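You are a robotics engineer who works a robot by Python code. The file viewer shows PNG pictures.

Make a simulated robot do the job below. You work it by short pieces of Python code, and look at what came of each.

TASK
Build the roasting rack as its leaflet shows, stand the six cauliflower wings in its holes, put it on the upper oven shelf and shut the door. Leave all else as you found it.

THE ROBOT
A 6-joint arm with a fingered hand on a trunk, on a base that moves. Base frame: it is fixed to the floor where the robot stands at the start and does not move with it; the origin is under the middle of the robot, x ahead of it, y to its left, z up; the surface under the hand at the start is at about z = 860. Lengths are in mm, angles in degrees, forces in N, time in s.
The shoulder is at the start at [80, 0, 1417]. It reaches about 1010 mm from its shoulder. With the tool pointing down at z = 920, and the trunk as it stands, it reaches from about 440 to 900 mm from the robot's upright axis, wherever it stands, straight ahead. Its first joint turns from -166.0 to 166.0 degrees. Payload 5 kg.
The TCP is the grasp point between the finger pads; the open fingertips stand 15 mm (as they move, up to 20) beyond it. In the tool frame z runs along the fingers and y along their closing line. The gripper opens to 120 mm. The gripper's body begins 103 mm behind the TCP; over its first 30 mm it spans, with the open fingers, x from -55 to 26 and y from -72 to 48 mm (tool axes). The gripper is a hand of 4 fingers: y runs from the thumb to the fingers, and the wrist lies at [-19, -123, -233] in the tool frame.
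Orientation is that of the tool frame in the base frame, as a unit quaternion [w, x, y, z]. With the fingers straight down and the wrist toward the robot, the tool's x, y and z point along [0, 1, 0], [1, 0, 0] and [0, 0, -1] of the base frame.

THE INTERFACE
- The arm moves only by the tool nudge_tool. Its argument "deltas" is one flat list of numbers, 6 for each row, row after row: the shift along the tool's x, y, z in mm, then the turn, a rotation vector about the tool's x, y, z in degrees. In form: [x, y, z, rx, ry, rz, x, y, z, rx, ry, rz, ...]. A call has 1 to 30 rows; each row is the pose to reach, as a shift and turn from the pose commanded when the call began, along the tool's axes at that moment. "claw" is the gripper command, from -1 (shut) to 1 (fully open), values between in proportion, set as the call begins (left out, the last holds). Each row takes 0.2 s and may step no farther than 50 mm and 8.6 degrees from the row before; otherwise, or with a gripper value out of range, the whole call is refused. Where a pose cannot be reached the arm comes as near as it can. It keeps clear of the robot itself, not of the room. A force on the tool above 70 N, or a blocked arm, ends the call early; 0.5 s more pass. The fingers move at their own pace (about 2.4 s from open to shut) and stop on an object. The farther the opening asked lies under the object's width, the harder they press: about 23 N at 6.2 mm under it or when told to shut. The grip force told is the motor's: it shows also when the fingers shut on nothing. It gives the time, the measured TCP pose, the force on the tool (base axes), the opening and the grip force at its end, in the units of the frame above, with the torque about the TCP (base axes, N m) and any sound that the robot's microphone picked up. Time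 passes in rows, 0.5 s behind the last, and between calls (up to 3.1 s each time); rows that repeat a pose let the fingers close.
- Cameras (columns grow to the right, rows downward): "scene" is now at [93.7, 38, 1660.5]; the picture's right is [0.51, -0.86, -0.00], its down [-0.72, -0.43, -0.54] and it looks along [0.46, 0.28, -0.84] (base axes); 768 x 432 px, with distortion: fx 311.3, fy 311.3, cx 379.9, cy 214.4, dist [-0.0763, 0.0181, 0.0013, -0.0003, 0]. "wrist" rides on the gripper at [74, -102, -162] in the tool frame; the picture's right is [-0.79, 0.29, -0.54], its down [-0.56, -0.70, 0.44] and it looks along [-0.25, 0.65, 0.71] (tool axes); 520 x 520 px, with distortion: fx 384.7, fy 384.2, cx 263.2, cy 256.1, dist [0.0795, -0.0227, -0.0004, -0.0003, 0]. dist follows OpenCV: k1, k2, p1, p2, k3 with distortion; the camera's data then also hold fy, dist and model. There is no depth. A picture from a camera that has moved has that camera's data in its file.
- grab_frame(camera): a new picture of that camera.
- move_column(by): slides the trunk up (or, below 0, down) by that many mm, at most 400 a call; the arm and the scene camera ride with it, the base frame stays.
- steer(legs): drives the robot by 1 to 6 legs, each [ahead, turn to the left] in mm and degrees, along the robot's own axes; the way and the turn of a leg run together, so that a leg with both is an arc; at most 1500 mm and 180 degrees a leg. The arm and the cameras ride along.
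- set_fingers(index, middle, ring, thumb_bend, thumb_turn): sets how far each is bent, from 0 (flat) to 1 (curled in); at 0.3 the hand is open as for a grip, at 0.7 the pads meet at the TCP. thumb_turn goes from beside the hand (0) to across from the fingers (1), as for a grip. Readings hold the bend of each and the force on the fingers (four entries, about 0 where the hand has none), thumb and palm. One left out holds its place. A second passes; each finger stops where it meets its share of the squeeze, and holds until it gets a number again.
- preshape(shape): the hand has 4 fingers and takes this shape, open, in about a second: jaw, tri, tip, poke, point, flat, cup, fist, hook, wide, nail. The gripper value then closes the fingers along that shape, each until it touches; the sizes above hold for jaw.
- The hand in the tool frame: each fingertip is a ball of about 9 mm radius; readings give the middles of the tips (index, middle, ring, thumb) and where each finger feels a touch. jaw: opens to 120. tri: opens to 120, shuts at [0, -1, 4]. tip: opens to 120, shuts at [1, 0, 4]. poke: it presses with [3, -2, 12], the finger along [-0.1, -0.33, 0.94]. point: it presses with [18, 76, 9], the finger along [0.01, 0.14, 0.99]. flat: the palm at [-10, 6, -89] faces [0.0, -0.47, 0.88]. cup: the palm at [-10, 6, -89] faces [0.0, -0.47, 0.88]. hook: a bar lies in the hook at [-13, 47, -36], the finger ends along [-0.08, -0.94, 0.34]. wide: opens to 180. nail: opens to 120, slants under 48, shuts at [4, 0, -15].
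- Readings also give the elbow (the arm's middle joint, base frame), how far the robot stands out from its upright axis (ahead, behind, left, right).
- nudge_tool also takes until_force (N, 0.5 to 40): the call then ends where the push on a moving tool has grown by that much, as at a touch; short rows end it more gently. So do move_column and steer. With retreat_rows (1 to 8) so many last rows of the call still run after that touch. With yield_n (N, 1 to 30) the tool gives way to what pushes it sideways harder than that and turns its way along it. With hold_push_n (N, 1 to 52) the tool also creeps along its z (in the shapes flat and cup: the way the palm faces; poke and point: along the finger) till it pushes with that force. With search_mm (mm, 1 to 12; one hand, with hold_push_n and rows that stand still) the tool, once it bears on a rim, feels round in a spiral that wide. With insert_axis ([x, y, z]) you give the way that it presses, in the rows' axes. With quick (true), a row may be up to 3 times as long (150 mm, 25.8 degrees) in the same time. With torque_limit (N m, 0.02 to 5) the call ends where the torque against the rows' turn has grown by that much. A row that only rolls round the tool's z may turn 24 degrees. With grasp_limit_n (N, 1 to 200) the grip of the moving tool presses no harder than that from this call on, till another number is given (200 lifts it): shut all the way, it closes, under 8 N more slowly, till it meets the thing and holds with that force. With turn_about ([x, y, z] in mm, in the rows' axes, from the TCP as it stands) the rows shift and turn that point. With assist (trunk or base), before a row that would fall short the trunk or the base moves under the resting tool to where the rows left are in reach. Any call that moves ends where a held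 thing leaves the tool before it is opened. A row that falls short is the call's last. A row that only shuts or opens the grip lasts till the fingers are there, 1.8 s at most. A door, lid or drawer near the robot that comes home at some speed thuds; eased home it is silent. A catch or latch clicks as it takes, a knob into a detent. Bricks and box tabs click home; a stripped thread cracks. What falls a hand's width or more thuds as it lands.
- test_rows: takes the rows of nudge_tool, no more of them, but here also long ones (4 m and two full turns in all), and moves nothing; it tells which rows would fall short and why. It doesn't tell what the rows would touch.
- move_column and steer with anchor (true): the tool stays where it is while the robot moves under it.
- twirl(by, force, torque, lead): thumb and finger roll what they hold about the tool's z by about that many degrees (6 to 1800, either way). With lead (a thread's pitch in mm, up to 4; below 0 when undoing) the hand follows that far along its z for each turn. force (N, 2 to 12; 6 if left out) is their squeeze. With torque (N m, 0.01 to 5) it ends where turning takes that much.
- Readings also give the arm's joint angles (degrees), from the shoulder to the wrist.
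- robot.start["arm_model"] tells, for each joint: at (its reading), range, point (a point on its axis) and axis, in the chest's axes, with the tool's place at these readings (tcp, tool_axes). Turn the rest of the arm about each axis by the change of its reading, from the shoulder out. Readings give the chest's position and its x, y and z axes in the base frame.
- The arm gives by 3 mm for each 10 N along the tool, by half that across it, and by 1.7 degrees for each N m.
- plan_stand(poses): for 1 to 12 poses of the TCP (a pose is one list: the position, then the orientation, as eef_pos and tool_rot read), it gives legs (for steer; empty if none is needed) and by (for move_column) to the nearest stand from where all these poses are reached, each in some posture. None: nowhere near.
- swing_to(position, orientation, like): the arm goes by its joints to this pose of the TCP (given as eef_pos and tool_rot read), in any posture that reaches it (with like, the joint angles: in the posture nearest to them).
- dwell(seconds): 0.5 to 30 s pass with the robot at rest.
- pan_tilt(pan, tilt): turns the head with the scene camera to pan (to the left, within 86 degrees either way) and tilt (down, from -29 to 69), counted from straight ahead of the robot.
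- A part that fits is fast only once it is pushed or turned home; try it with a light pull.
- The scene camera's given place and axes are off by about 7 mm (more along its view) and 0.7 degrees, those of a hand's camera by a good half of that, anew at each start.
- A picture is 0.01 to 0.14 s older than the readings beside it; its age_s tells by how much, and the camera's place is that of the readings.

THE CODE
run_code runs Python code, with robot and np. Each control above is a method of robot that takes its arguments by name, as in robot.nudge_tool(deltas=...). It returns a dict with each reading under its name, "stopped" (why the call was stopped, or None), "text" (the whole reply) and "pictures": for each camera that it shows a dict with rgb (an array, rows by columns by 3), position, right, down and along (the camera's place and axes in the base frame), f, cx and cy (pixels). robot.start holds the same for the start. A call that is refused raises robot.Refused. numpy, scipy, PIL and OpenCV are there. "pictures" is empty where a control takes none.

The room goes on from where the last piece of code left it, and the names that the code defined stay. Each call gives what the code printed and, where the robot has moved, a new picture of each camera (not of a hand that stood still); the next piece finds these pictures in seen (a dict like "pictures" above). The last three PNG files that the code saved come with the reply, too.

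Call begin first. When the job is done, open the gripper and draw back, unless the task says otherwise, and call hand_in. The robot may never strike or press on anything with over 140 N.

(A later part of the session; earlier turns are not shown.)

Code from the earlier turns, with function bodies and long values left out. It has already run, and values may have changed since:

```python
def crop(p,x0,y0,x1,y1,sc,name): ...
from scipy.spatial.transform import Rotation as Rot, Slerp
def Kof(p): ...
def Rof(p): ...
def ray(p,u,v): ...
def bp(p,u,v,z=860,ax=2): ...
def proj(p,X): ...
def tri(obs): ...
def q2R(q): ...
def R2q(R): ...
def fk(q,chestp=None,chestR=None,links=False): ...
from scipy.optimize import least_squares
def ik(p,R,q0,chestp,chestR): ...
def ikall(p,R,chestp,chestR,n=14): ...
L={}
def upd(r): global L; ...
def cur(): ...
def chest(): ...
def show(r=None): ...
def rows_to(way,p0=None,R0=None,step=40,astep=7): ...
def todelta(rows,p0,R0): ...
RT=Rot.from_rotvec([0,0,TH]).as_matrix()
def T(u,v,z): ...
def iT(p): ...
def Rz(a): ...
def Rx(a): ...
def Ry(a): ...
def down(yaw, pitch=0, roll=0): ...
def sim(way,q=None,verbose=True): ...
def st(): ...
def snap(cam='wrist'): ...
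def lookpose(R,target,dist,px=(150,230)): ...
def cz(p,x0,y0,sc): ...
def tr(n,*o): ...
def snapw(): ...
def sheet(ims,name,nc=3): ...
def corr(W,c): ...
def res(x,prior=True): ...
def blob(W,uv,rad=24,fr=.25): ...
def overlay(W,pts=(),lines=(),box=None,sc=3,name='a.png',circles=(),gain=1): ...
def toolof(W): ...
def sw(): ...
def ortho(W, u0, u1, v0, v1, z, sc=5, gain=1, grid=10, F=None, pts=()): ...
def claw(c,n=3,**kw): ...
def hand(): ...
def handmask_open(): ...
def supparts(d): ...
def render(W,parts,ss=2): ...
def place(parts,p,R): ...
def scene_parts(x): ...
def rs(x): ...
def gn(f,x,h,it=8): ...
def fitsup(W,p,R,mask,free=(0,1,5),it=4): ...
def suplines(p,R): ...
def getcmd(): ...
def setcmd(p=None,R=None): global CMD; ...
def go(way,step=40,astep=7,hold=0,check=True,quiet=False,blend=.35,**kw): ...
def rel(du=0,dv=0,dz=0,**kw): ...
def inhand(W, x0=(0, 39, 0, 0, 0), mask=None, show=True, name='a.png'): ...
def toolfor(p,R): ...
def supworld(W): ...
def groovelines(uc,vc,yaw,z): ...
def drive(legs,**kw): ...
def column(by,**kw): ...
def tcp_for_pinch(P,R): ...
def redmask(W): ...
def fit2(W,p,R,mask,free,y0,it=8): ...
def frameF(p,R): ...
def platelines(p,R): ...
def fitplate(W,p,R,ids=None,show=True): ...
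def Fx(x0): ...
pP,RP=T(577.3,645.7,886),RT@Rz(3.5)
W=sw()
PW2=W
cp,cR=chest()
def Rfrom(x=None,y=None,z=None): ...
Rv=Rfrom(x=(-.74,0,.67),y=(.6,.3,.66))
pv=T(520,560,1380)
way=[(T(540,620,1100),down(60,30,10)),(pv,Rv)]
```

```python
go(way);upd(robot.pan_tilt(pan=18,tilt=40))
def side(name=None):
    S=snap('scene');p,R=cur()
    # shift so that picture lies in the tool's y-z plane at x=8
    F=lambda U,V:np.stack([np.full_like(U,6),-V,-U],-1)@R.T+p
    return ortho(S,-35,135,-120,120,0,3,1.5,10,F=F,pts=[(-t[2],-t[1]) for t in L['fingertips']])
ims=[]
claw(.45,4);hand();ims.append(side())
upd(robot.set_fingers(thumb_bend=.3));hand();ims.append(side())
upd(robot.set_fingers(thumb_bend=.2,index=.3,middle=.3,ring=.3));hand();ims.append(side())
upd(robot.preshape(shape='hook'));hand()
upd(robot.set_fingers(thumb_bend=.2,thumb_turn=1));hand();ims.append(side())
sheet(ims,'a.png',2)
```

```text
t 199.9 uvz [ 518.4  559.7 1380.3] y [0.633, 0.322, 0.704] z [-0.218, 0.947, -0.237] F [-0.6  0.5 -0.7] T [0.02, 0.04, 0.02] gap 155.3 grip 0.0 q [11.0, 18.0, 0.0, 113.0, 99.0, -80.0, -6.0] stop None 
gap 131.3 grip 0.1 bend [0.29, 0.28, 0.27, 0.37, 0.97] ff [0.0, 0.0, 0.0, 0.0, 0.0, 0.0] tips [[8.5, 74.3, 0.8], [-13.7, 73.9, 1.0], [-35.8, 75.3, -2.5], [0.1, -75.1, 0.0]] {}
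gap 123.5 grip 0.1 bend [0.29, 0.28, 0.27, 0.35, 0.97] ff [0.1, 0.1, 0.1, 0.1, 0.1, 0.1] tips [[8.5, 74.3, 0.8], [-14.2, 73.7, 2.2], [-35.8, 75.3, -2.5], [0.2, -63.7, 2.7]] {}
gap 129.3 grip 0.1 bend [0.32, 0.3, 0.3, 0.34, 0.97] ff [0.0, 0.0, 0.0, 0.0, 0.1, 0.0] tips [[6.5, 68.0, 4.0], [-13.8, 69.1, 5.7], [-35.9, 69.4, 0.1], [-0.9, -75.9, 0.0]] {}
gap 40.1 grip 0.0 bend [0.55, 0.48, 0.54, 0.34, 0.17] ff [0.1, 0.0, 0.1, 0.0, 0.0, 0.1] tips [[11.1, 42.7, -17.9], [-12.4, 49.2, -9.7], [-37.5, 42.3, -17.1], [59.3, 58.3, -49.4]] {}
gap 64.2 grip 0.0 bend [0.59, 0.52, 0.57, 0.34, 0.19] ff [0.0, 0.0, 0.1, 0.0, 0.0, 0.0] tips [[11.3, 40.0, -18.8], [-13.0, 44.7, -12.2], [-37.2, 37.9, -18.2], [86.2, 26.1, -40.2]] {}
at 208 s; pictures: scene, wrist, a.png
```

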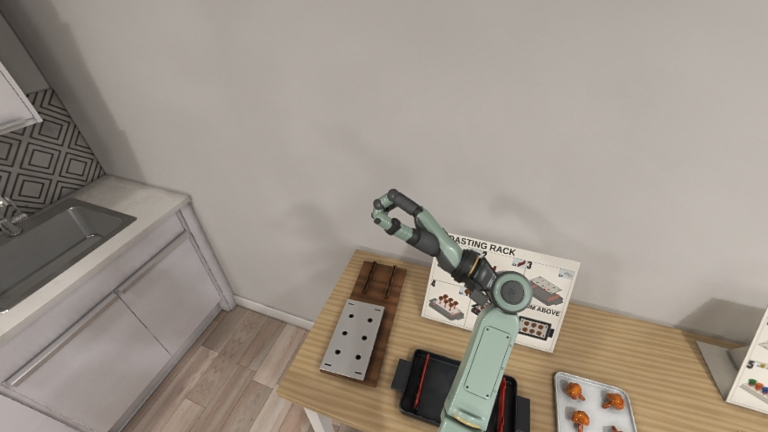

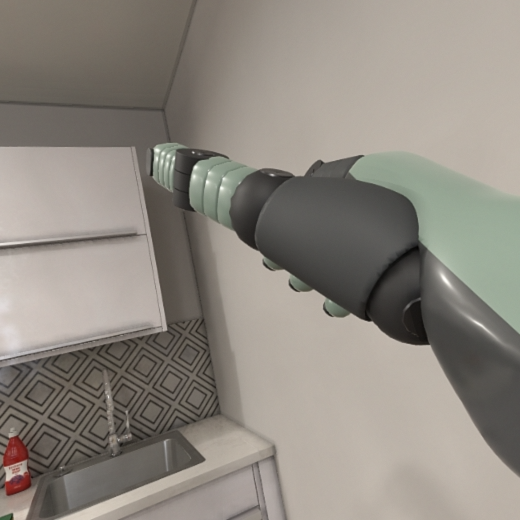

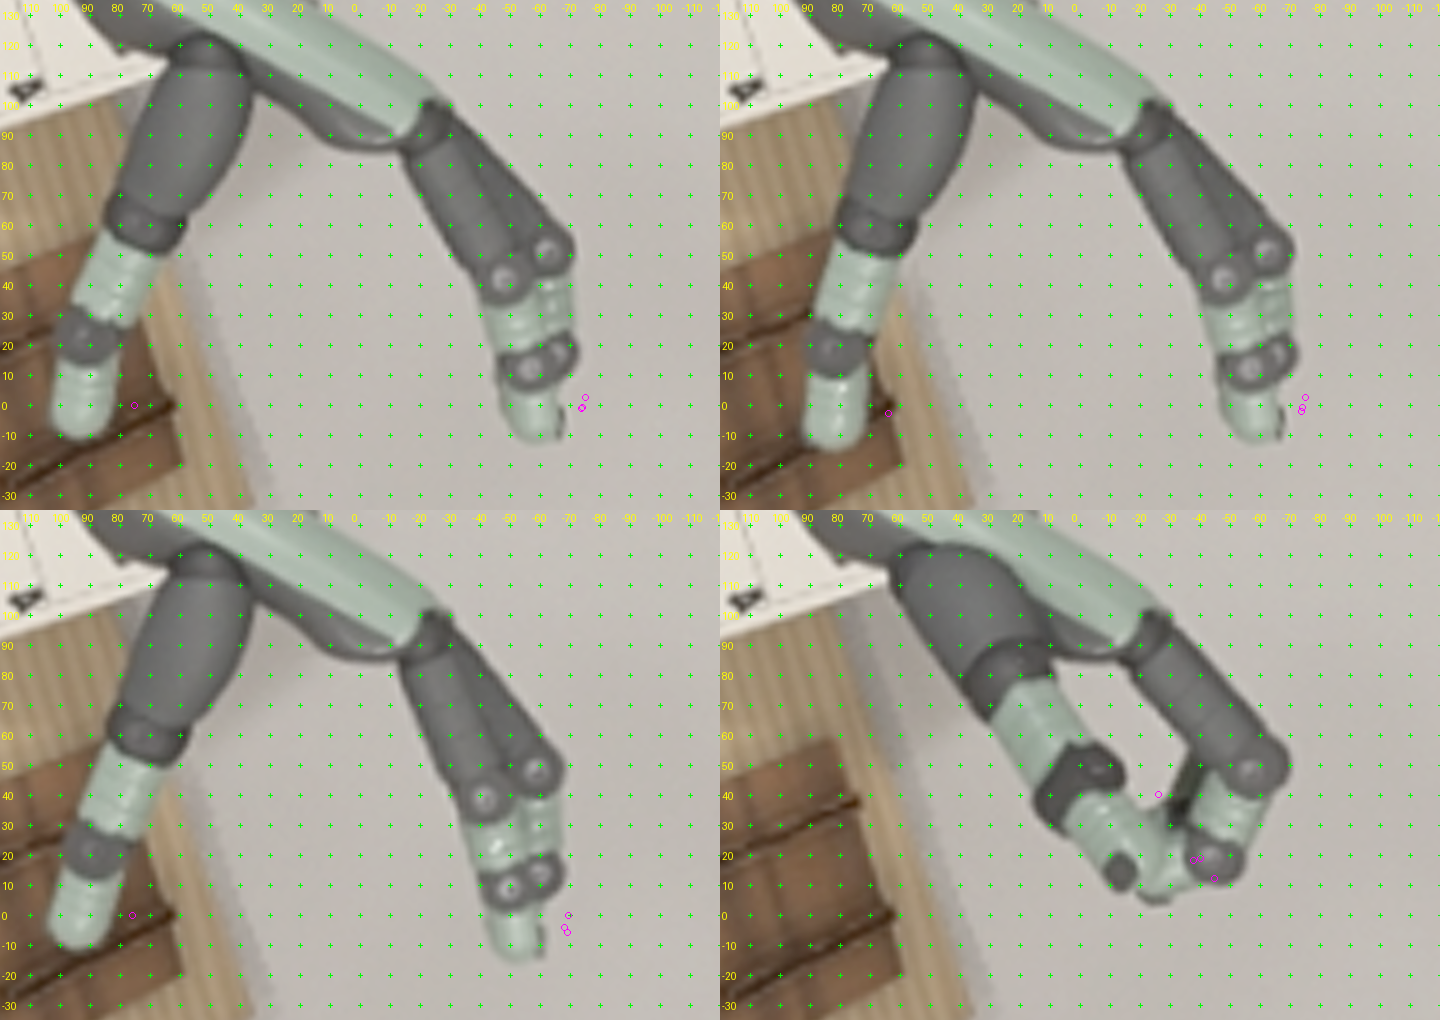

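```python
upd(robot.preshape(shape='jaw'));claw(1,6)
def side():
    S=snap('scene');p,R=cur()
    F=lambda U,V:np.stack([np.full_like(U,-5),-V-16,-U],-1)@R.T+p
    return ortho(S,-35,105,-130,110,0,3,1.5,10,F=F,pts=[(-t[2],-t[1]) for t in L['fingertips']])
ims=[]
for tb,fb in [(.3,.22),(.36,.18),(.42,.14),(.48,.1)]:
    upd(robot.set_fingers(thumb_bend=tb,thumb_turn=1,index=.95,middle=fb,ring=fb));upd(robot.dwell(seconds=1.5));hand();ims.append(side())
sheet(ims,'a.png',2)
```

```text
gap 78.5 grip 0.1 bend [0.57, 0.22, 0.22, 0.33, 0.97] ff [0.0, 0.1, 0.0, 0.1, 0.1, 0.0] tips [[11.2, 23.1, 7.8], [-14.1, 85.7, 2.1], [-37.0, 83.1, -3.9], [-0.2, -69.8, 1.7]] {}
gap 41.7 grip 0.1 bend [0.75, 0.18, 0.18, 0.36, 0.98] ff [0.0, 0.0, 0.1, 0.0, 0.0, 0.0] tips [[8.4, -4.8, -2.7], [-13.6, 94.4, 0.1], [-37.5, 90.8, -8.3], [0.0, -61.3, 3.4]] {}
gap 27.4 grip 0.1 bend [0.78, 0.14, 0.14, 0.41, 0.99] ff [0.0, 0.0, 0.0, 0.0, 0.1, 0.1] tips [[7.1, -13.7, -10.9], [-14.3, 101.4, -3.5], [-38.9, 96.6, -11.2], [0.1, -51.6, 3.9]] {}
gap 22.7 grip 0.1 bend [0.83, 0.1, 0.1, 0.46, 0.99] ff [0.0, 0.0, 0.1, 0.0, 0.0, 0.1] tips [[6.0, -19.1, -25.6], [-14.4, 110.6, -8.4], [-40.7, 103.1, -15.3], [0.1, -42.8, 4.0]] {}
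at 222 s; pictures: scene, wrist, a.png
```

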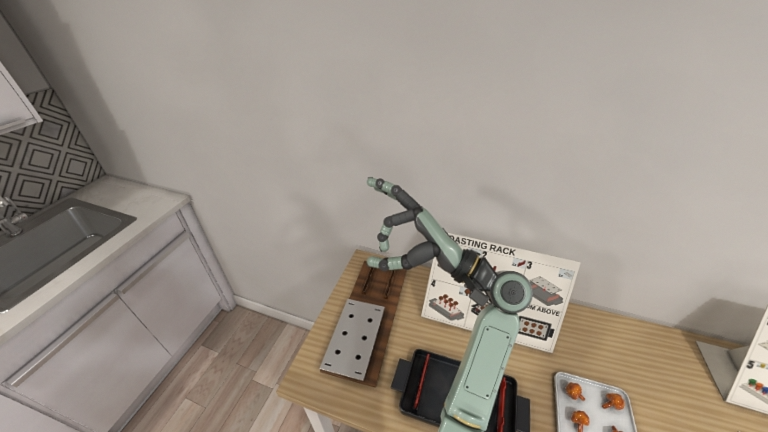

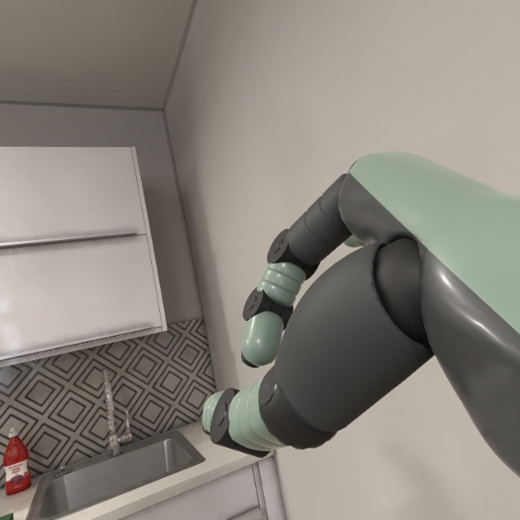

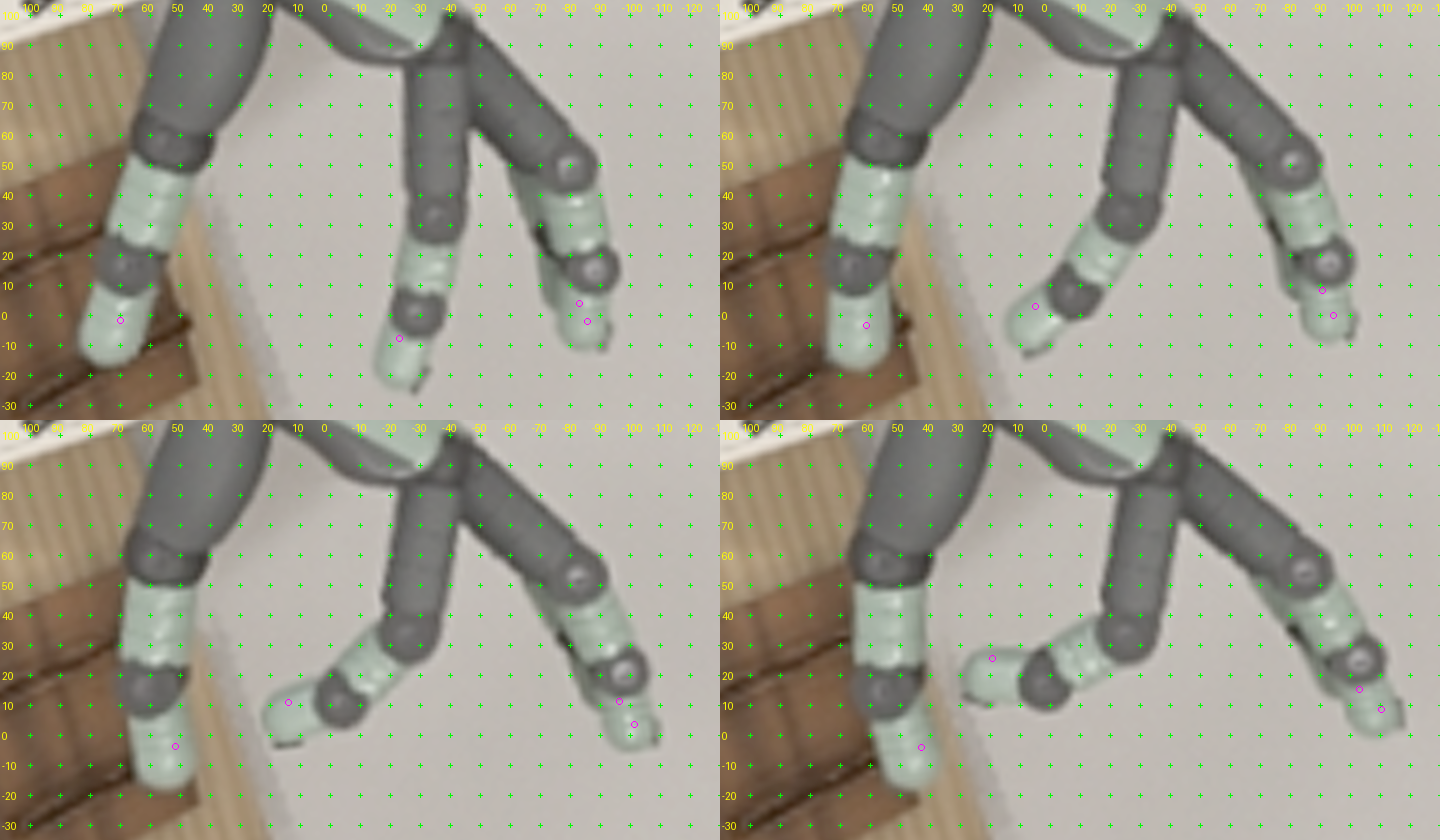

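```python
upd(robot.preshape(shape='wide'));claw(.45,6);claw(.45,6);hand()
ims=[]
upd(robot.set_fingers(thumb_bend=.33,index=0,middle=.12,ring=.12));upd(robot.set_fingers(index=0,middle=.12,ring=.12));hand();ims.append(side())
upd(robot.set_fingers(middle=.2,ring=.2));hand();ims.append(side())
upd(robot.set_fingers(middle=.1));hand();ims.append(side())
upd(robot.set_fingers(middle=.24,ring=.24));hand();ims.append(side())
sheet(ims,'a.png',2)
```

```text
gap 129.9 grip 0.0 bend [0.29, 0.28, 0.27, 0.38, 0.97] ff [0.0, 0.1, 0.1, 0.0, 0.1, 0.1] tips [[6.9, 73.8, 1.0], [-13.6, 73.7, 2.3], [-35.0, 75.6, -3.0], [-0.4, -75.6, -1.4]] {}
gap 145.7 grip 0.0 bend [0.15, 0.15, 0.14, 0.32, 0.98] ff [0.1, 0.1, 0.0, 0.1, 0.1, 0.0] tips [[12.7, 93.6, -8.8], [-14.8, 100.4, -4.1], [-40.0, 96.7, -12.4], [1.0, -65.7, 3.0]] {}
gap 152.5 grip 0.1 bend [0.1, 0.2, 0.2, 0.32, 0.98] ff [0.0, 0.0, 0.0, 0.1, 0.0, 0.1] tips [[14.8, 98.8, -12.7], [-14.6, 89.6, 0.7], [-37.8, 86.8, -6.8], [1.0, -65.7, 3.0]] {}
gap 159.5 grip 0.1 bend [0.07, 0.11, 0.2, 0.32, 0.97] ff [0.0, 0.0, 0.0, 0.0, 0.1, 0.1] tips [[13.5, 106.1, -19.5], [-14.0, 106.6, -7.4], [-37.8, 86.8, -6.8], [1.0, -67.7, 2.7]] {}
gap 168.8 grip 0.0 bend [0.02, 0.2, 0.24, 0.32, 0.97] ff [0.0, 0.0, 0.0, 0.1, 0.0, 0.0] tips [[15.5, 113.4, -28.8], [-13.5, 88.8, 2.3], [-37.1, 80.7, -2.9], [1.0, -67.7, 2.7]] {}
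at 234 s; pictures: scene, wrist, a.png
```

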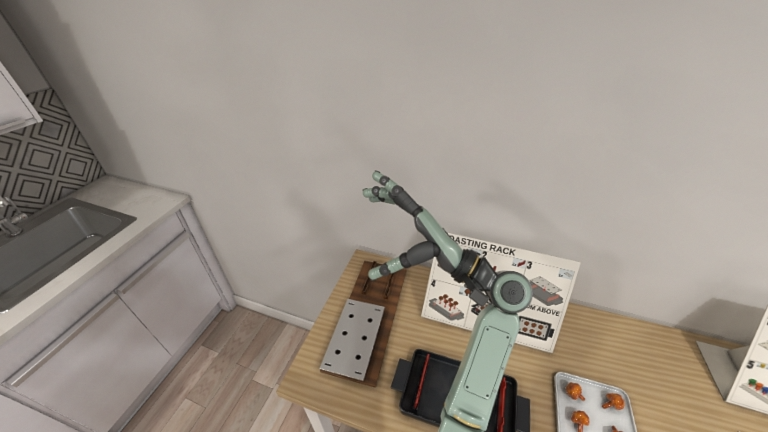

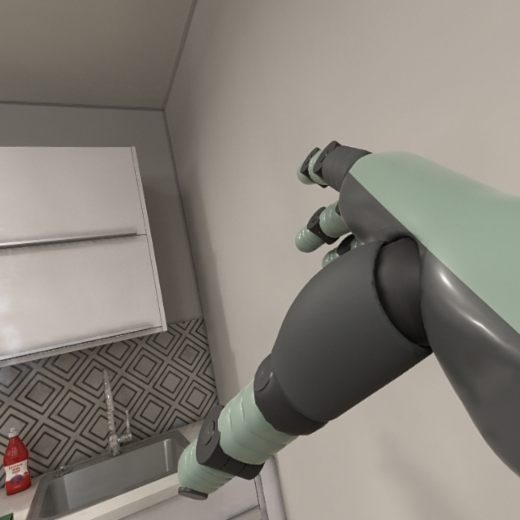

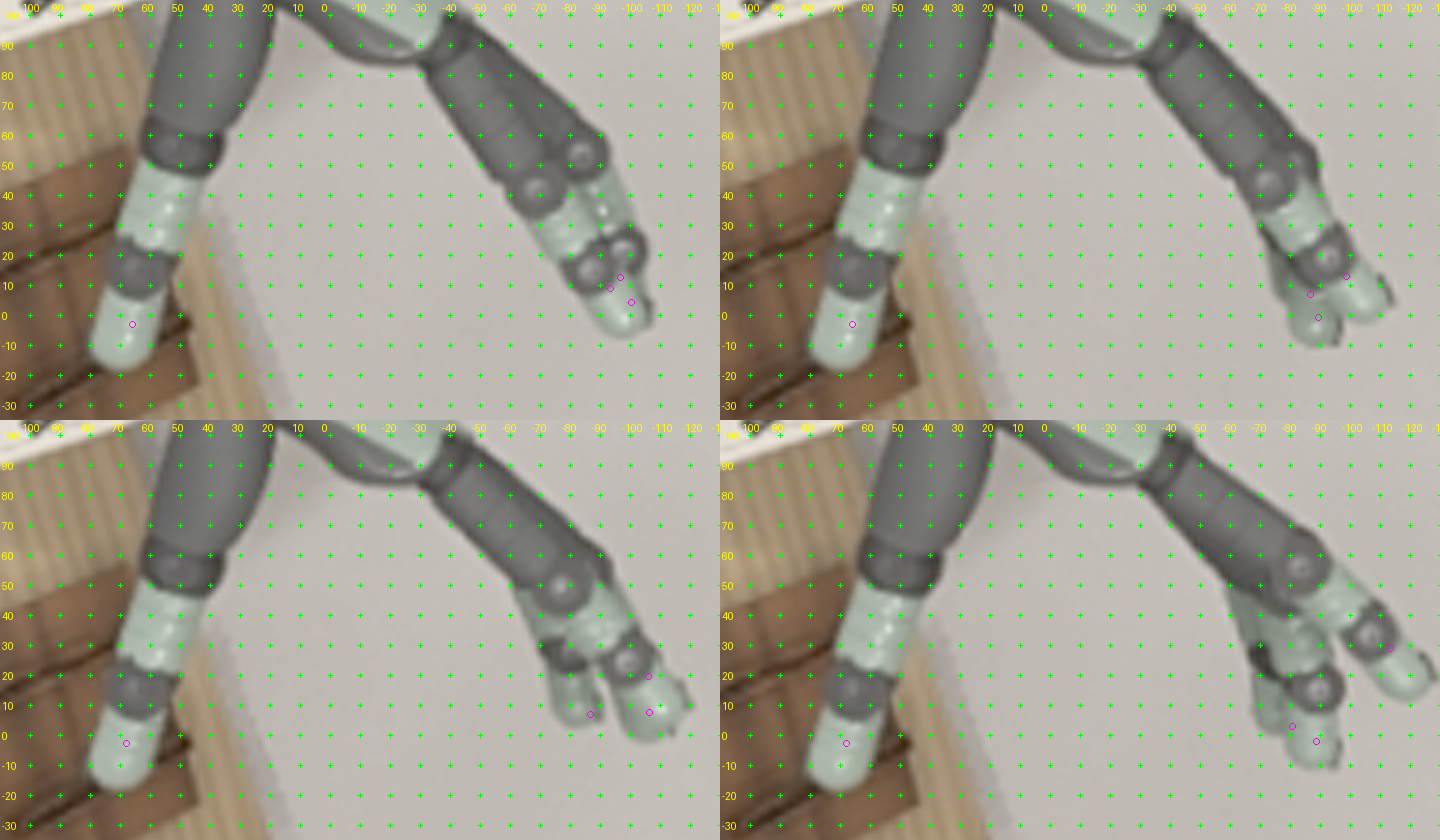

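```python
def fingers(wait=0,**kw):
    upd(robot.set_fingers(**kw))
    if wait: upd(robot.dwell(seconds=wait))
fingers(1.5,thumb_bend=.33,thumb_turn=1,index=.03,middle=.13,ring=.03);hand()
go([(T(540,620,1100),down(60,30,10)),(T(575,630,980),down(90,0))],quiet=True);upd(robot.pan_tilt(pan=8,tilt=55))
PH=np.array([[hx,hy,-1.5] for hx in(-64,0,64) for hy in(-32,32)])
def fitplate(W,p,R,free=(0,1,5),rad=26):
    ob=[]
    for h in PH:
        uv=proj(W,p+R@h)[0];c=blob(W,uv,rad=rad,fr=.3)
        if c is not None: ob.append((h,c))
    def pose(y):
        x=np.zeros(6);x[list(free)]=y;return p+R@x[:3],R@Rot.from_rotvec(np.radians(x[3:])).as_matrix()
    def f(y):
        pp,RR=pose(y);return np.concatenate([proj(W,pp+RR@h)[0]-c for h,c in ob])
    o=least_squares(f,np.zeros(len(free)));pp,RR=pose(o.x)
    print('plate',len(ob),iT(pp),Rot.from_matrix(RT.T@RR).as_euler('xyz',degrees=True),'rms',np.sqrt(np.mean(o.fun**2)).round(2));return pp,RR
W=sw();overlay(W,lines=platelines(pP,RP),sc=2)
p1,R1=fitplate(W,pP,RP);p2,R2=fitplate(PW2,pP,RP)
```

```text
gap 169.2 grip 0.1 bend [0.0, 0.14, 0.05, 0.32, 0.98] ff [0.0, 0.0, 0.1, 0.0, 0.0, 0.0] tips [[15.1, 112.9, -28.5], [-15.1, 101.4, -5.2], [-40.4, 109.6, -21.3], [1.0, -67.7, 2.7]] {}
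plate 4 [575.4 643.6 886. ] [0.  0.  3.2] rms 0.25
plate 4 [576.1 643.6 886. ] [0.  0.  3.2] rms 0.16
at 241 s; pictures: scene, wrist, a.png
```

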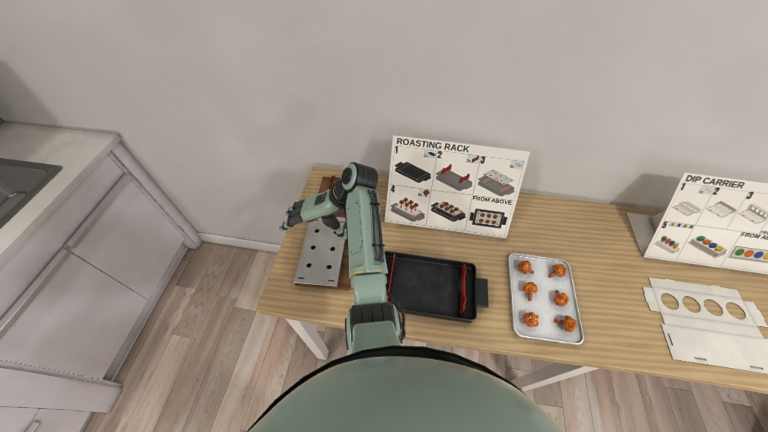

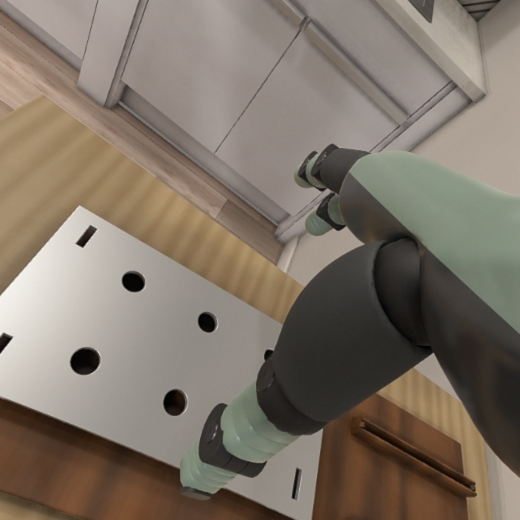

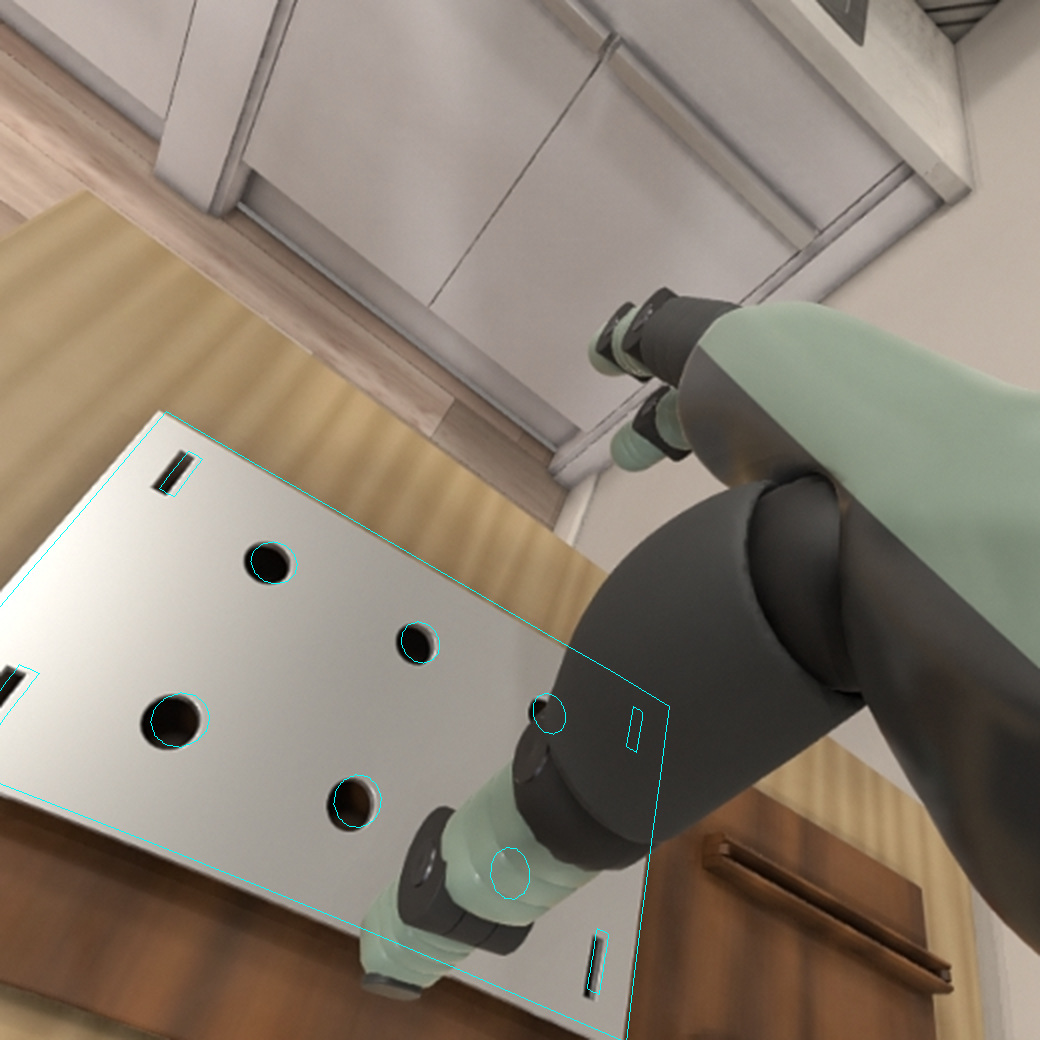

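```python
pP,RP=T(575.8,643.6,886),RT@Rz(3.2)
Rg=down(98.8,-1.2)
pg=pP-[0,0,1.5]-Rg@np.array([-7,19.3,-3.3]);print(iT(pg))
go([(pg+[0,0,30],Rg)],hold=1,quiet=True,grasp_limit_n=12)
go([(pg,Rg)],step=5,until_force=4)
fingers(.5,thumb_bend=.385,middle=.165);hand();st()
fingers(1,thumb_bend=.46,middle=.26);hand();st()
W=sw();overlay(W,lines=platelines(pP,RP),sc=2);
```

```text
[571.8 623.4 881.6]
t 244.1 uvz [572.4 623.7 882.4] y [-0.149, 0.989, -0.018] z [0.0, -0.018, -1.0] F [-0.  -0.2  0.5] T [0.02, 0.04, 0.01] gap 165.7 grip 0.0 q [-13.0, 27.0, 0.0, 60.0, 36.0, -85.0, -88.0] stop None 
gap 169.3 grip 0.1 bend [0.03, 0.16, 0.03, 0.32, 1.0] ff [0.0, 0.1, 0.0, 0.1, 0.0, 0.0] tips [[15.2, 110.9, -24.5], [-14.3, 98.1, -2.4], [-41.6, 112.6, -25.2], [-1.6, -70.7, 1.4]] {}
t 245.9 uvz [572.2 623.6 882.4] y [-0.149, 0.989, -0.018] z [0.002, -0.018, -1.0] F [-0.2 -0.3  0.2] T [-0.02, 0.01, 0.03] gap 169.3 grip 0.1 q [-13.0, 27.0, 0.0, 60.0, 36.0, -85.0, -88.0] stop None 
gap 167.6 grip 0.4 bend [0.03, 0.21, 0.03, 0.32, 1.0] ff [0.1, 1.3, 0.0, 0.1, 0.1, 0.1] tips [[15.2, 110.9, -24.5], [-14.2, 87.6, 2.7], [-40.3, 113.0, -23.7], [-3.5, -69.0, 2.0]] {'touch': [None, [-14.3, 79.6, -1.8], None, None]}
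t 248.2 uvz [572.1 623.9 882.5] y [-0.149, 0.989, -0.016] z [0.002, -0.016, -1.0] F [-0.1  0.6  0.4] T [0.06, 0.0, 0.0] gap 167.6 grip 0.4 q [-13.0, 27.0, 0.0, 60.0, 36.0, -85.0, -88.0] stop None {'touch': [None, [-14.3, 79.6, -1.8], None, None]}
at 248 s; pictures: scene, wrist, a.png
```

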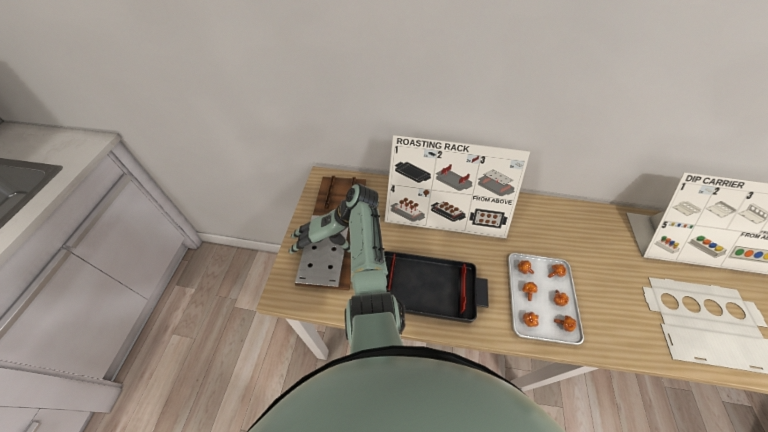

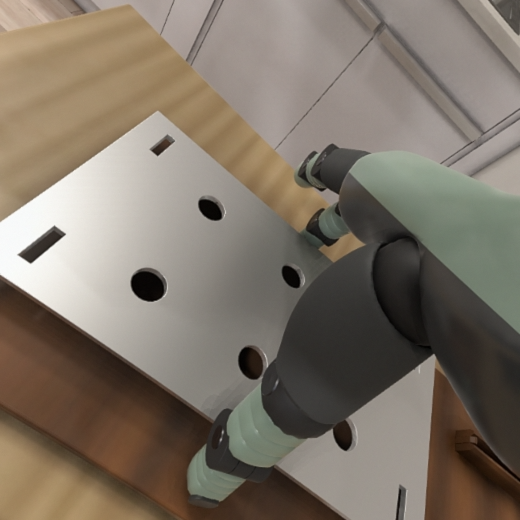

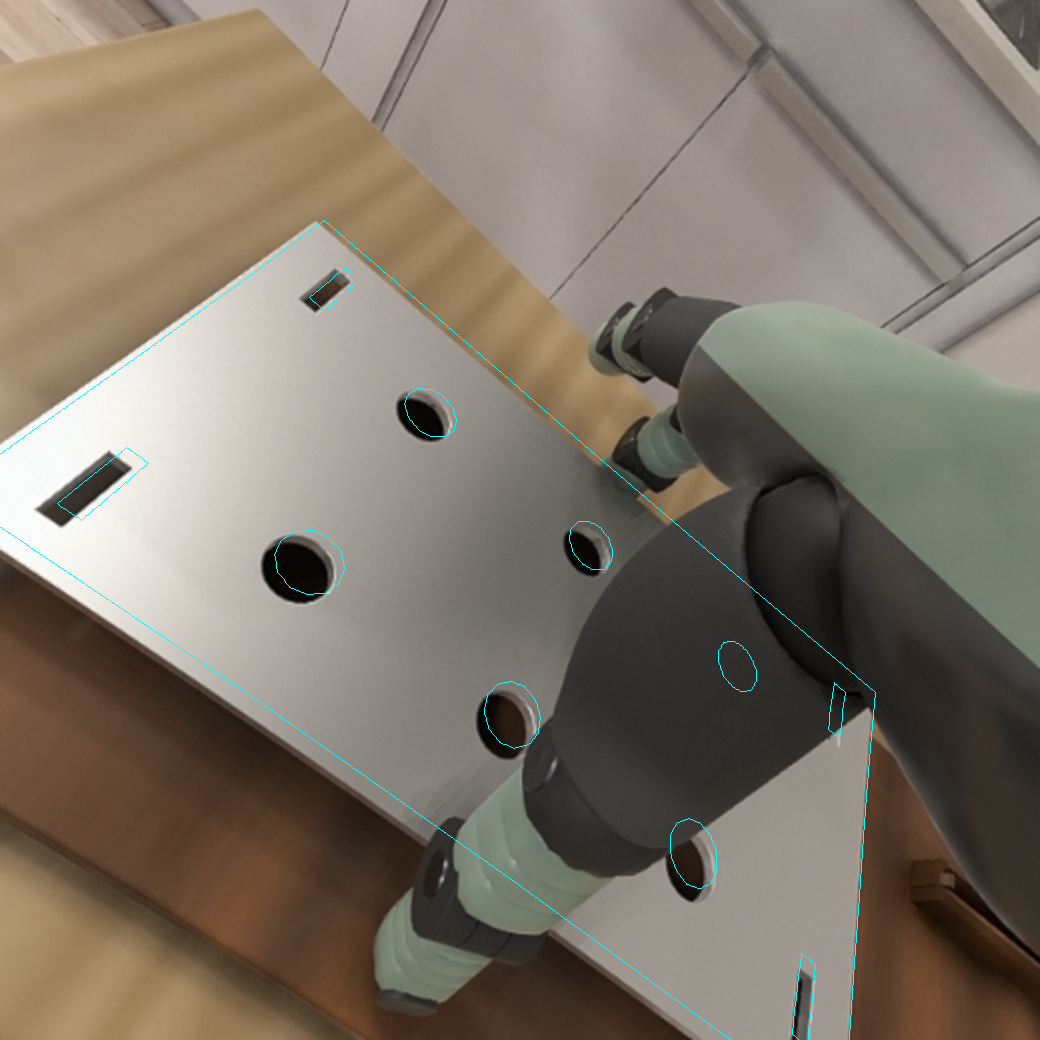

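```python
fingers(0,thumb_bend=.46);hand()
for k in range(3):
    upd(robot.dwell(seconds=1));hand()
st()
```

```text
gap 169.0 grip 0.3 bend [0.03, 0.21, 0.03, 0.24, 1.0] ff [0.1, 1.3, 0.0, 0.1, 0.0, 0.0] tips [[15.2, 110.9, -24.5], [-14.2, 87.6, 2.7], [-41.1, 112.1, -25.8], [-3.2, -70.3, 2.5]] {'touch': [None, [-13.5, 79.9, -0.8], None, None]}
gap 168.3 grip 0.6 bend [0.03, 0.21, 0.03, 0.32, 1.0] ff [0.1, 1.4, 0.0, 0.1, 0.0, 0.0] tips [[15.2, 110.9, -24.5], [-14.2, 87.6, 2.7], [-41.1, 112.1, -25.8], [-2.5, -69.3, 1.3]] {'touch': [None, [-14.2, 79.8, -1.2], None, None]}
gap 169.3 grip 0.4 bend [0.03, 0.21, 0.03, 0.29, 0.99] ff [0.1, 1.2, 0.0, 0.1, 0.0, 0.1] tips [[15.2, 110.9, -24.5], [-14.2, 87.6, 2.7], [-41.1, 113.4, -24.1], [-3.5, -70.1, 1.2]] {'touch': [None, [-13.6, 80.2, -0.8], None, None]}
gap 169.1 grip 0.8 bend [0.03, 0.21, 0.03, 0.32, 1.0] ff [0.1, 1.3, 0.0, 0.0, 0.1, 0.0] tips [[15.2, 110.9, -24.5], [-14.2, 87.6, 2.7], [-41.1, 113.4, -24.1], [-3.5, -70.1, 1.2]] {'touch': [None, [-13.7, 80.7, -1.4], None, None]}
t 252.5 uvz [572.1 623.9 882.5] y [-0.149, 0.989, -0.016] z [0.002, -0.016, -1.0] F [0.  0.9 0.6] T [0.05, 0.0, 0.02] gap 169.1 grip 0.8 q [-13.0, 27.0, 0.0, 60.0, 36.0, -85.0, -88.0] stop None {'touch': [None, [-13.7, 80.7, -1.4], None, None]}
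at 253 s; pictures: scene, wrist
```

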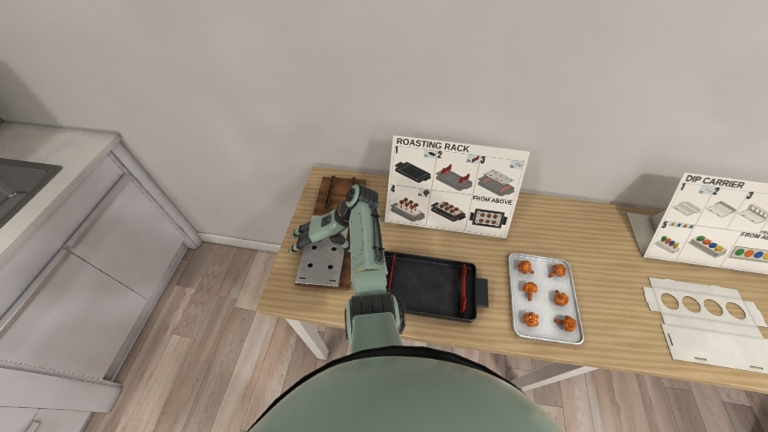

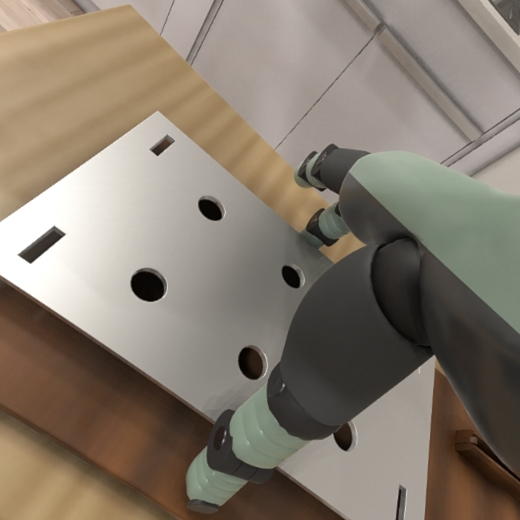

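```python
fingers(0,thumb_bend=.46,thumb_turn=1,index=.08,ring=.08,middle=.26);hand()
for k in range(2):
    upd(robot.dwell(seconds=1));hand()
st();print(L['text'])
```

```text
gap 161.0 grip 0.7 bend [0.09, 0.23, 0.08, 0.2, 1.0] ff [0.0, 2.3, 0.0, 0.0, 0.0, 0.0] tips [[12.7, 103.8, -18.7], [-13.7, 82.8, 4.0], [-40.4, 106.5, -17.7], [-3.7, -71.3, 1.9]] {'touch': [None, [-13.6, 79.3, 4.1], None, None]}
gap 162.1 grip 1.4 bend [0.07, 0.23, 0.08, 0.18, 1.0] ff [0.0, 2.3, 0.0, 0.1, 0.0, 0.0] tips [[13.3, 104.1, -17.1], [-13.7, 82.8, 4.0], [-40.4, 106.5, -17.7], [-1.1, -71.0, 1.1]] {'touch': [None, [-14.0, 79.4, 4.7], None, None]}
gap 162.1 grip 1.1 bend [0.07, 0.23, 0.08, 0.19, 1.0] ff [0.1, 2.3, 0.0, 0.0, 0.0, 0.0] tips [[13.0, 105.4, -18.0], [-13.7, 82.8, 4.0], [-40.4, 106.5, -17.7], [-3.2, -71.4, 1.6]] {'touch': [None, [-13.6, 79.8, 4.4], None, None]}
t 255.8 uvz [572.1 624.  882.7] y [-0.149, 0.989, -0.014] z [0.004, -0.014, -1.0] F [-0.3  1.7  1.4] T [0.11, 0.02, 0.0] gap 162.1 grip 1.1 q [-13.0, 27.0, 0.0, 60.0, 36.0, -85.0, -88.0] stop None {'touch': [None, [-13.6, 79.8, 4.4], None, None]}
t: 255.8
eef_pos: [487.0, 692.5, 882.7]
tool_rot: [0.002, -0.139, 0.99, -0.007]
ft_force: [-1.1, 0.8, 2.0]
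mean force: [-0.5, 1.67, 1.38]
wrist_torque: [0.11, 0.03, 0.0]
finger_gap: 162.1
grip_force: 1.1
shape: fingers
bend: [0.07, 0.23, 0.08, 0.19, 1.0]
finger forces: [0.1, 2.3, 0.0, 0.0, 0.0, 0.0]
fingertips: [[13.0, 105.4, -18.0], [-13.7, 82.8, 4.0], [-40.4, 106.5, -17.7], [-3.2, -71.4, 1.6]]
touch: [-, [-13.6, 79.8, 4.4], -, -]
joint angles: [-13.2, 26.9, 0.0, 60.5, 36.2, -85.1, -87.7]
elbow: [222.5, 463.1, 1170.3]
trunk travel left (down, up): [-796.0, 44.0]
robot x, y, heading: [-61.9, 374.3, 7.5]
stands out: [669.0, 296.0, 367.0, 338.0]
chest position: [-62.2, 375.4, 1517.1]
chest axes: [[0.9915, 0.1302, 0.0001], [-0.1302, 0.9915, -0.0002], [-0.0001, 0.0002, 1.0]]
head pan, tilt: [8.1, 55.0]
at 256 s; pictures: scene, wrist
```

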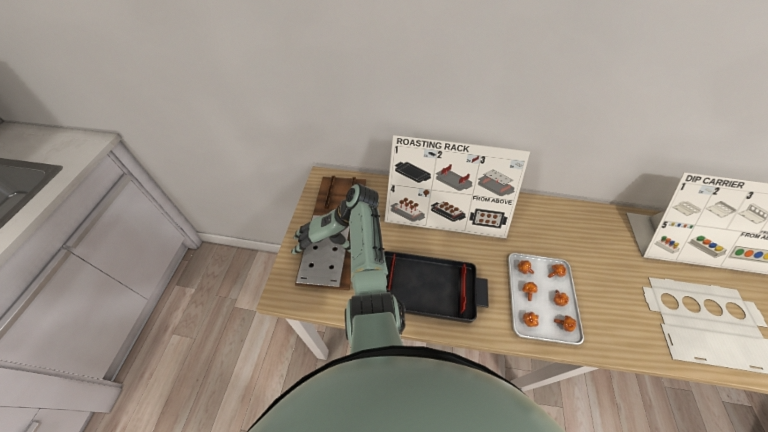

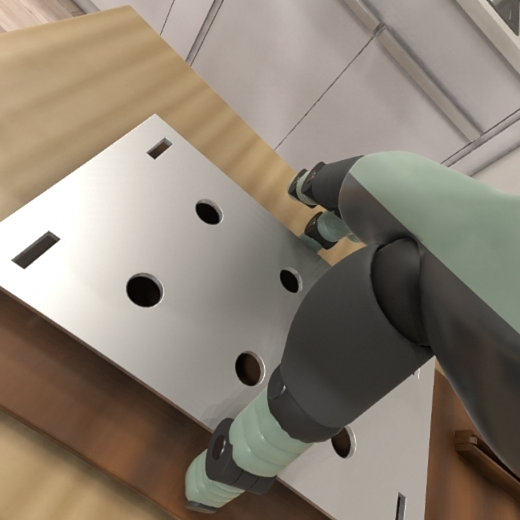

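```python
fingers(.5,middle=.14,index=.05,ring=.05)
rel(0,0,50,quiet=True)
upd(robot.preshape(shape='jaw'));claw(1,8);hand()
claw(.78,4);hand()
fingers(1,index=.05,ring=.05,middle=.13);hand()
for k in range(3):
    upd(robot.dwell(seconds=1));hand()
W=sw();pP,RP=fitplate(W,pP+T(-1,-6,0),RP)
```

```text
gap 114.0 grip 0.1 bend [0.32, 0.3, 0.3, 0.34, 0.97] ff [0.0, 0.1, 0.1, 0.0, 0.0, 0.0] tips [[8.1, 63.3, 6.1], [-14.4, 68.7, 4.1], [-36.4, 70.1, 0.1], [-0.2, -69.6, 2.0]] {}
gap 106.9 grip 0.1 bend [0.34, 0.35, 0.34, 0.35, 0.98] ff [0.0, 0.1, 0.0, 0.0, 0.0, 0.0] tips [[8.3, 60.0, 5.9], [-14.1, 61.1, 3.7], [-35.6, 63.2, -0.1], [-0.3, -59.8, 3.8]] {}
gap 101.9 grip 0.0 bend [0.38, 0.18, 0.1, 0.2, 0.98] ff [0.0, 0.0, 0.1, 0.0, 0.0, 0.1] tips [[8.9, 52.7, 7.6], [-14.2, 95.2, -3.1], [-39.9, 102.2, -17.3], [0.2, -63.5, 2.5]] {}
gap 109.8 grip 0.1 bend [0.33, 0.14, 0.06, 0.12, 1.0] ff [0.1, 0.1, 0.0, 0.0, 0.0, 0.0] tips [[10.3, 60.8, 6.3], [-13.5, 102.0, -4.2], [-40.7, 107.9, -19.6], [0.2, -63.5, 2.5]] {}
gap 107.8 grip 0.1 bend [0.34, 0.13, 0.05, 0.12, 1.0] ff [0.0, 0.0, 0.0, 0.1, 0.1, 0.1] tips [[8.9, 58.5, 6.8], [-14.2, 104.3, -5.0], [-40.9, 109.8, -21.6], [0.2, -63.5, 2.5]] {}
gap 101.7 grip 0.0 bend [0.37, 0.13, 0.05, 0.12, 1.0] ff [0.0, 0.1, 0.1, 0.0, 0.0, 0.0] tips [[8.6, 53.3, 7.8], [-14.2, 104.3, -5.0], [-40.9, 109.8, -21.6], [0.1, -62.7, 3.7]] {}
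plate 5 [576.2 636.6 886. ] [0.  0.  1.9] rms 2.64
at 268 s; pictures: scene, wrist
```

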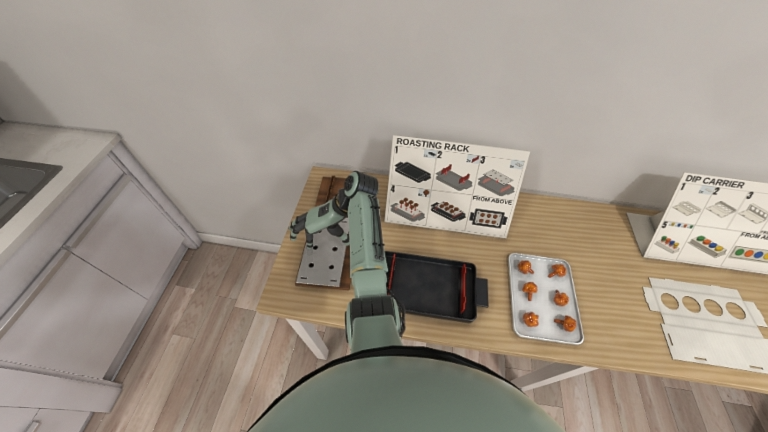

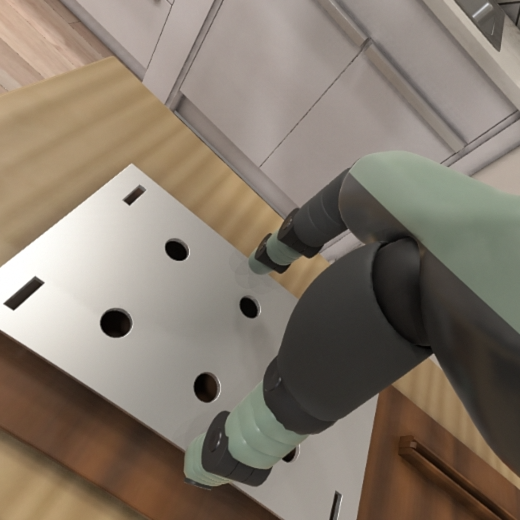

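```python
def toolcam(W):
    Wt=dict(W);Wt['position']=W['tR'].T@(W['position']-W['tp']);Rr=W['tR'].T@Rof(W);Wt['right'],Wt['down'],Wt['along']=Rr.T;return Wt
ims=[]
def prof():
    W=sw();return ortho(toolcam(W),-20,90,20,100,0,5,1.7,10,F=Fx(9),pts=[(-t[2],-t[1]) for t in L['fingertips']])
ims.append(prof())
for k in range(3):
    fingers(1,index=.05);hand();ims.append(prof())
sheet(ims,'a.png',4)
```

```text
gap 97.6 grip 0.1 bend [0.41, 0.13, 0.05, 0.13, 1.0] ff [0.1, 0.1, 0.0, 0.1, 0.1, 0.0] tips [[8.6, 48.2, 7.9], [-14.2, 104.3, -5.0], [-40.9, 109.8, -21.6], [0.9, -63.1, 2.8]] {}
gap 141.9 grip 0.1 bend [0.17, 0.13, 0.05, 0.16, 1.0] ff [0.0, 0.1, 0.1, 0.0, 0.1, 0.1] tips [[12.3, 92.0, -8.9], [-14.2, 104.3, -5.0], [-40.9, 109.8, -21.6], [0.9, -63.1, 2.8]] {}
gap 159.8 grip 0.1 bend [0.05, 0.13, 0.05, 0.32, 1.0] ff [0.0, 0.1, 0.0, 0.0, 0.0, 0.0] tips [[14.1, 109.2, -21.5], [-14.2, 104.3, -5.0], [-40.9, 109.8, -21.6], [0.9, -63.1, 2.8]] {}
at 275 s; pictures: scene, wrist, a.png
```

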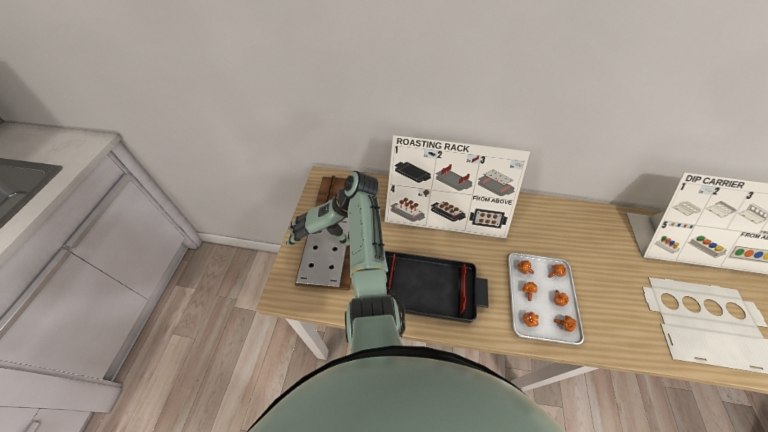

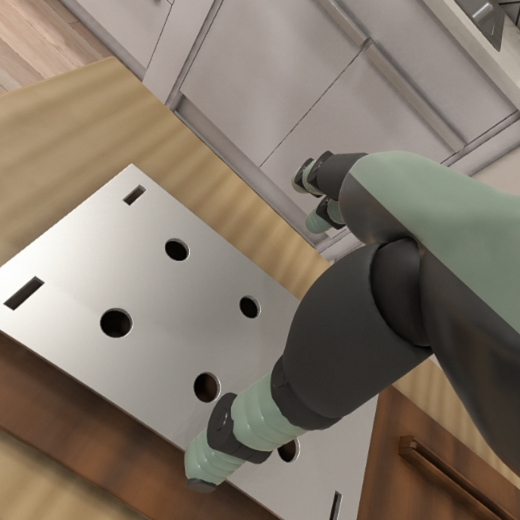

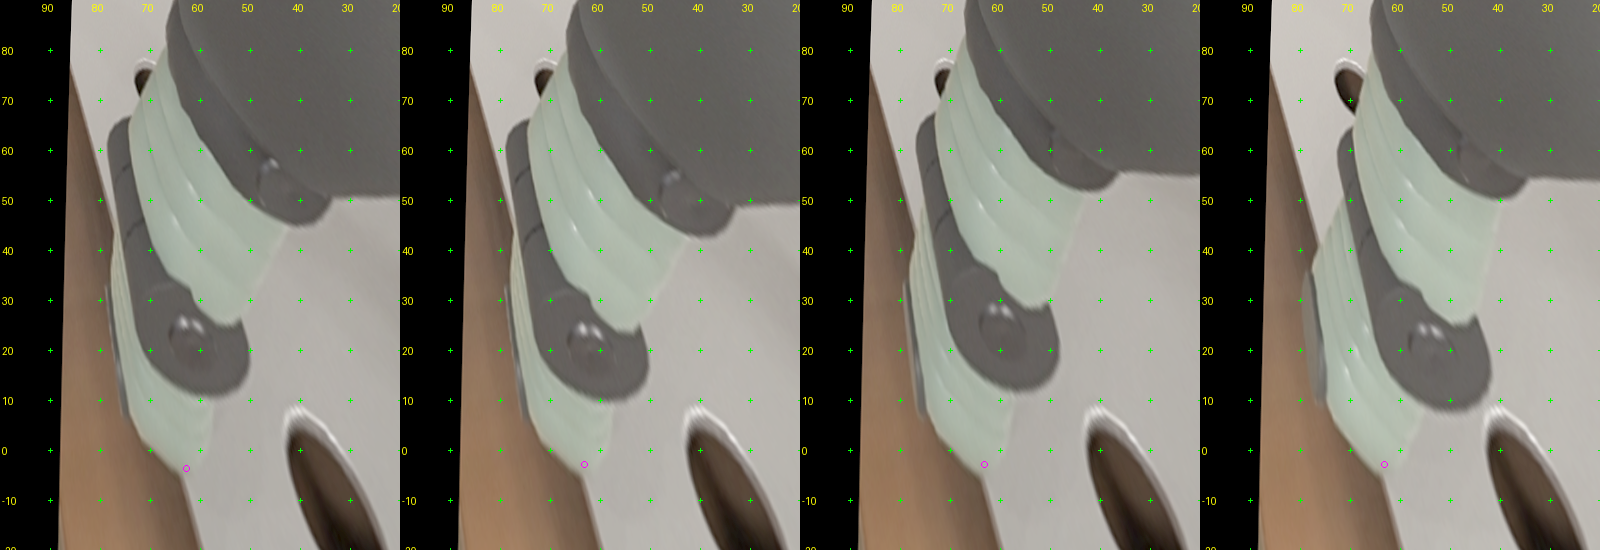

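```python
rel(0,0,30,quiet=True)
ims=[]
for k in range(4):
    fingers(2,index=.97,thumb_bend=.40,thumb_turn=1,middle=.13,ring=.05);hand();ims.append(prof())
sheet(ims,'a.png',4)
```

```text
gap 101.4 grip 0.1 bend [0.47, 0.13, 0.05, 0.13, 1.0] ff [0.0, 0.0, 0.0, 0.0, 0.0, 0.0] tips [[14.1, 42.8, 5.1], [-14.2, 104.3, -5.0], [-40.9, 109.8, -21.6], [-2.2, -72.2, 1.2]] {}
gap 41.5 grip 0.0 bend [0.83, 0.13, 0.05, 0.37, 0.98] ff [0.1, 0.0, 0.1, 0.0, 0.0, 0.0] tips [[7.9, -19.5, -25.5], [-14.2, 104.3, -5.0], [-40.9, 109.8, -21.6], [-2.3, -67.6, 2.3]] {}
gap 47.2 grip 0.1 bend [0.91, 0.13, 0.05, 0.41, 0.98] ff [0.1, 0.0, 0.0, 0.0, 0.1, 0.1] tips [[5.6, -18.7, -47.4], [-14.2, 104.3, -5.0], [-40.9, 109.8, -21.6], [0.1, -53.8, 3.2]] {}
gap 72.0 grip 0.0 bend [0.97, 0.13, 0.05, 0.11, 1.0] ff [0.0, 0.1, 0.0, 0.0, 0.0, 0.0] tips [[7.2, -12.6, -62.1], [-14.2, 104.3, -5.0], [-40.9, 109.8, -21.6], [-2.3, -70.9, 0.4]] {}
at 288 s; pictures: scene, wrist, a.png
```

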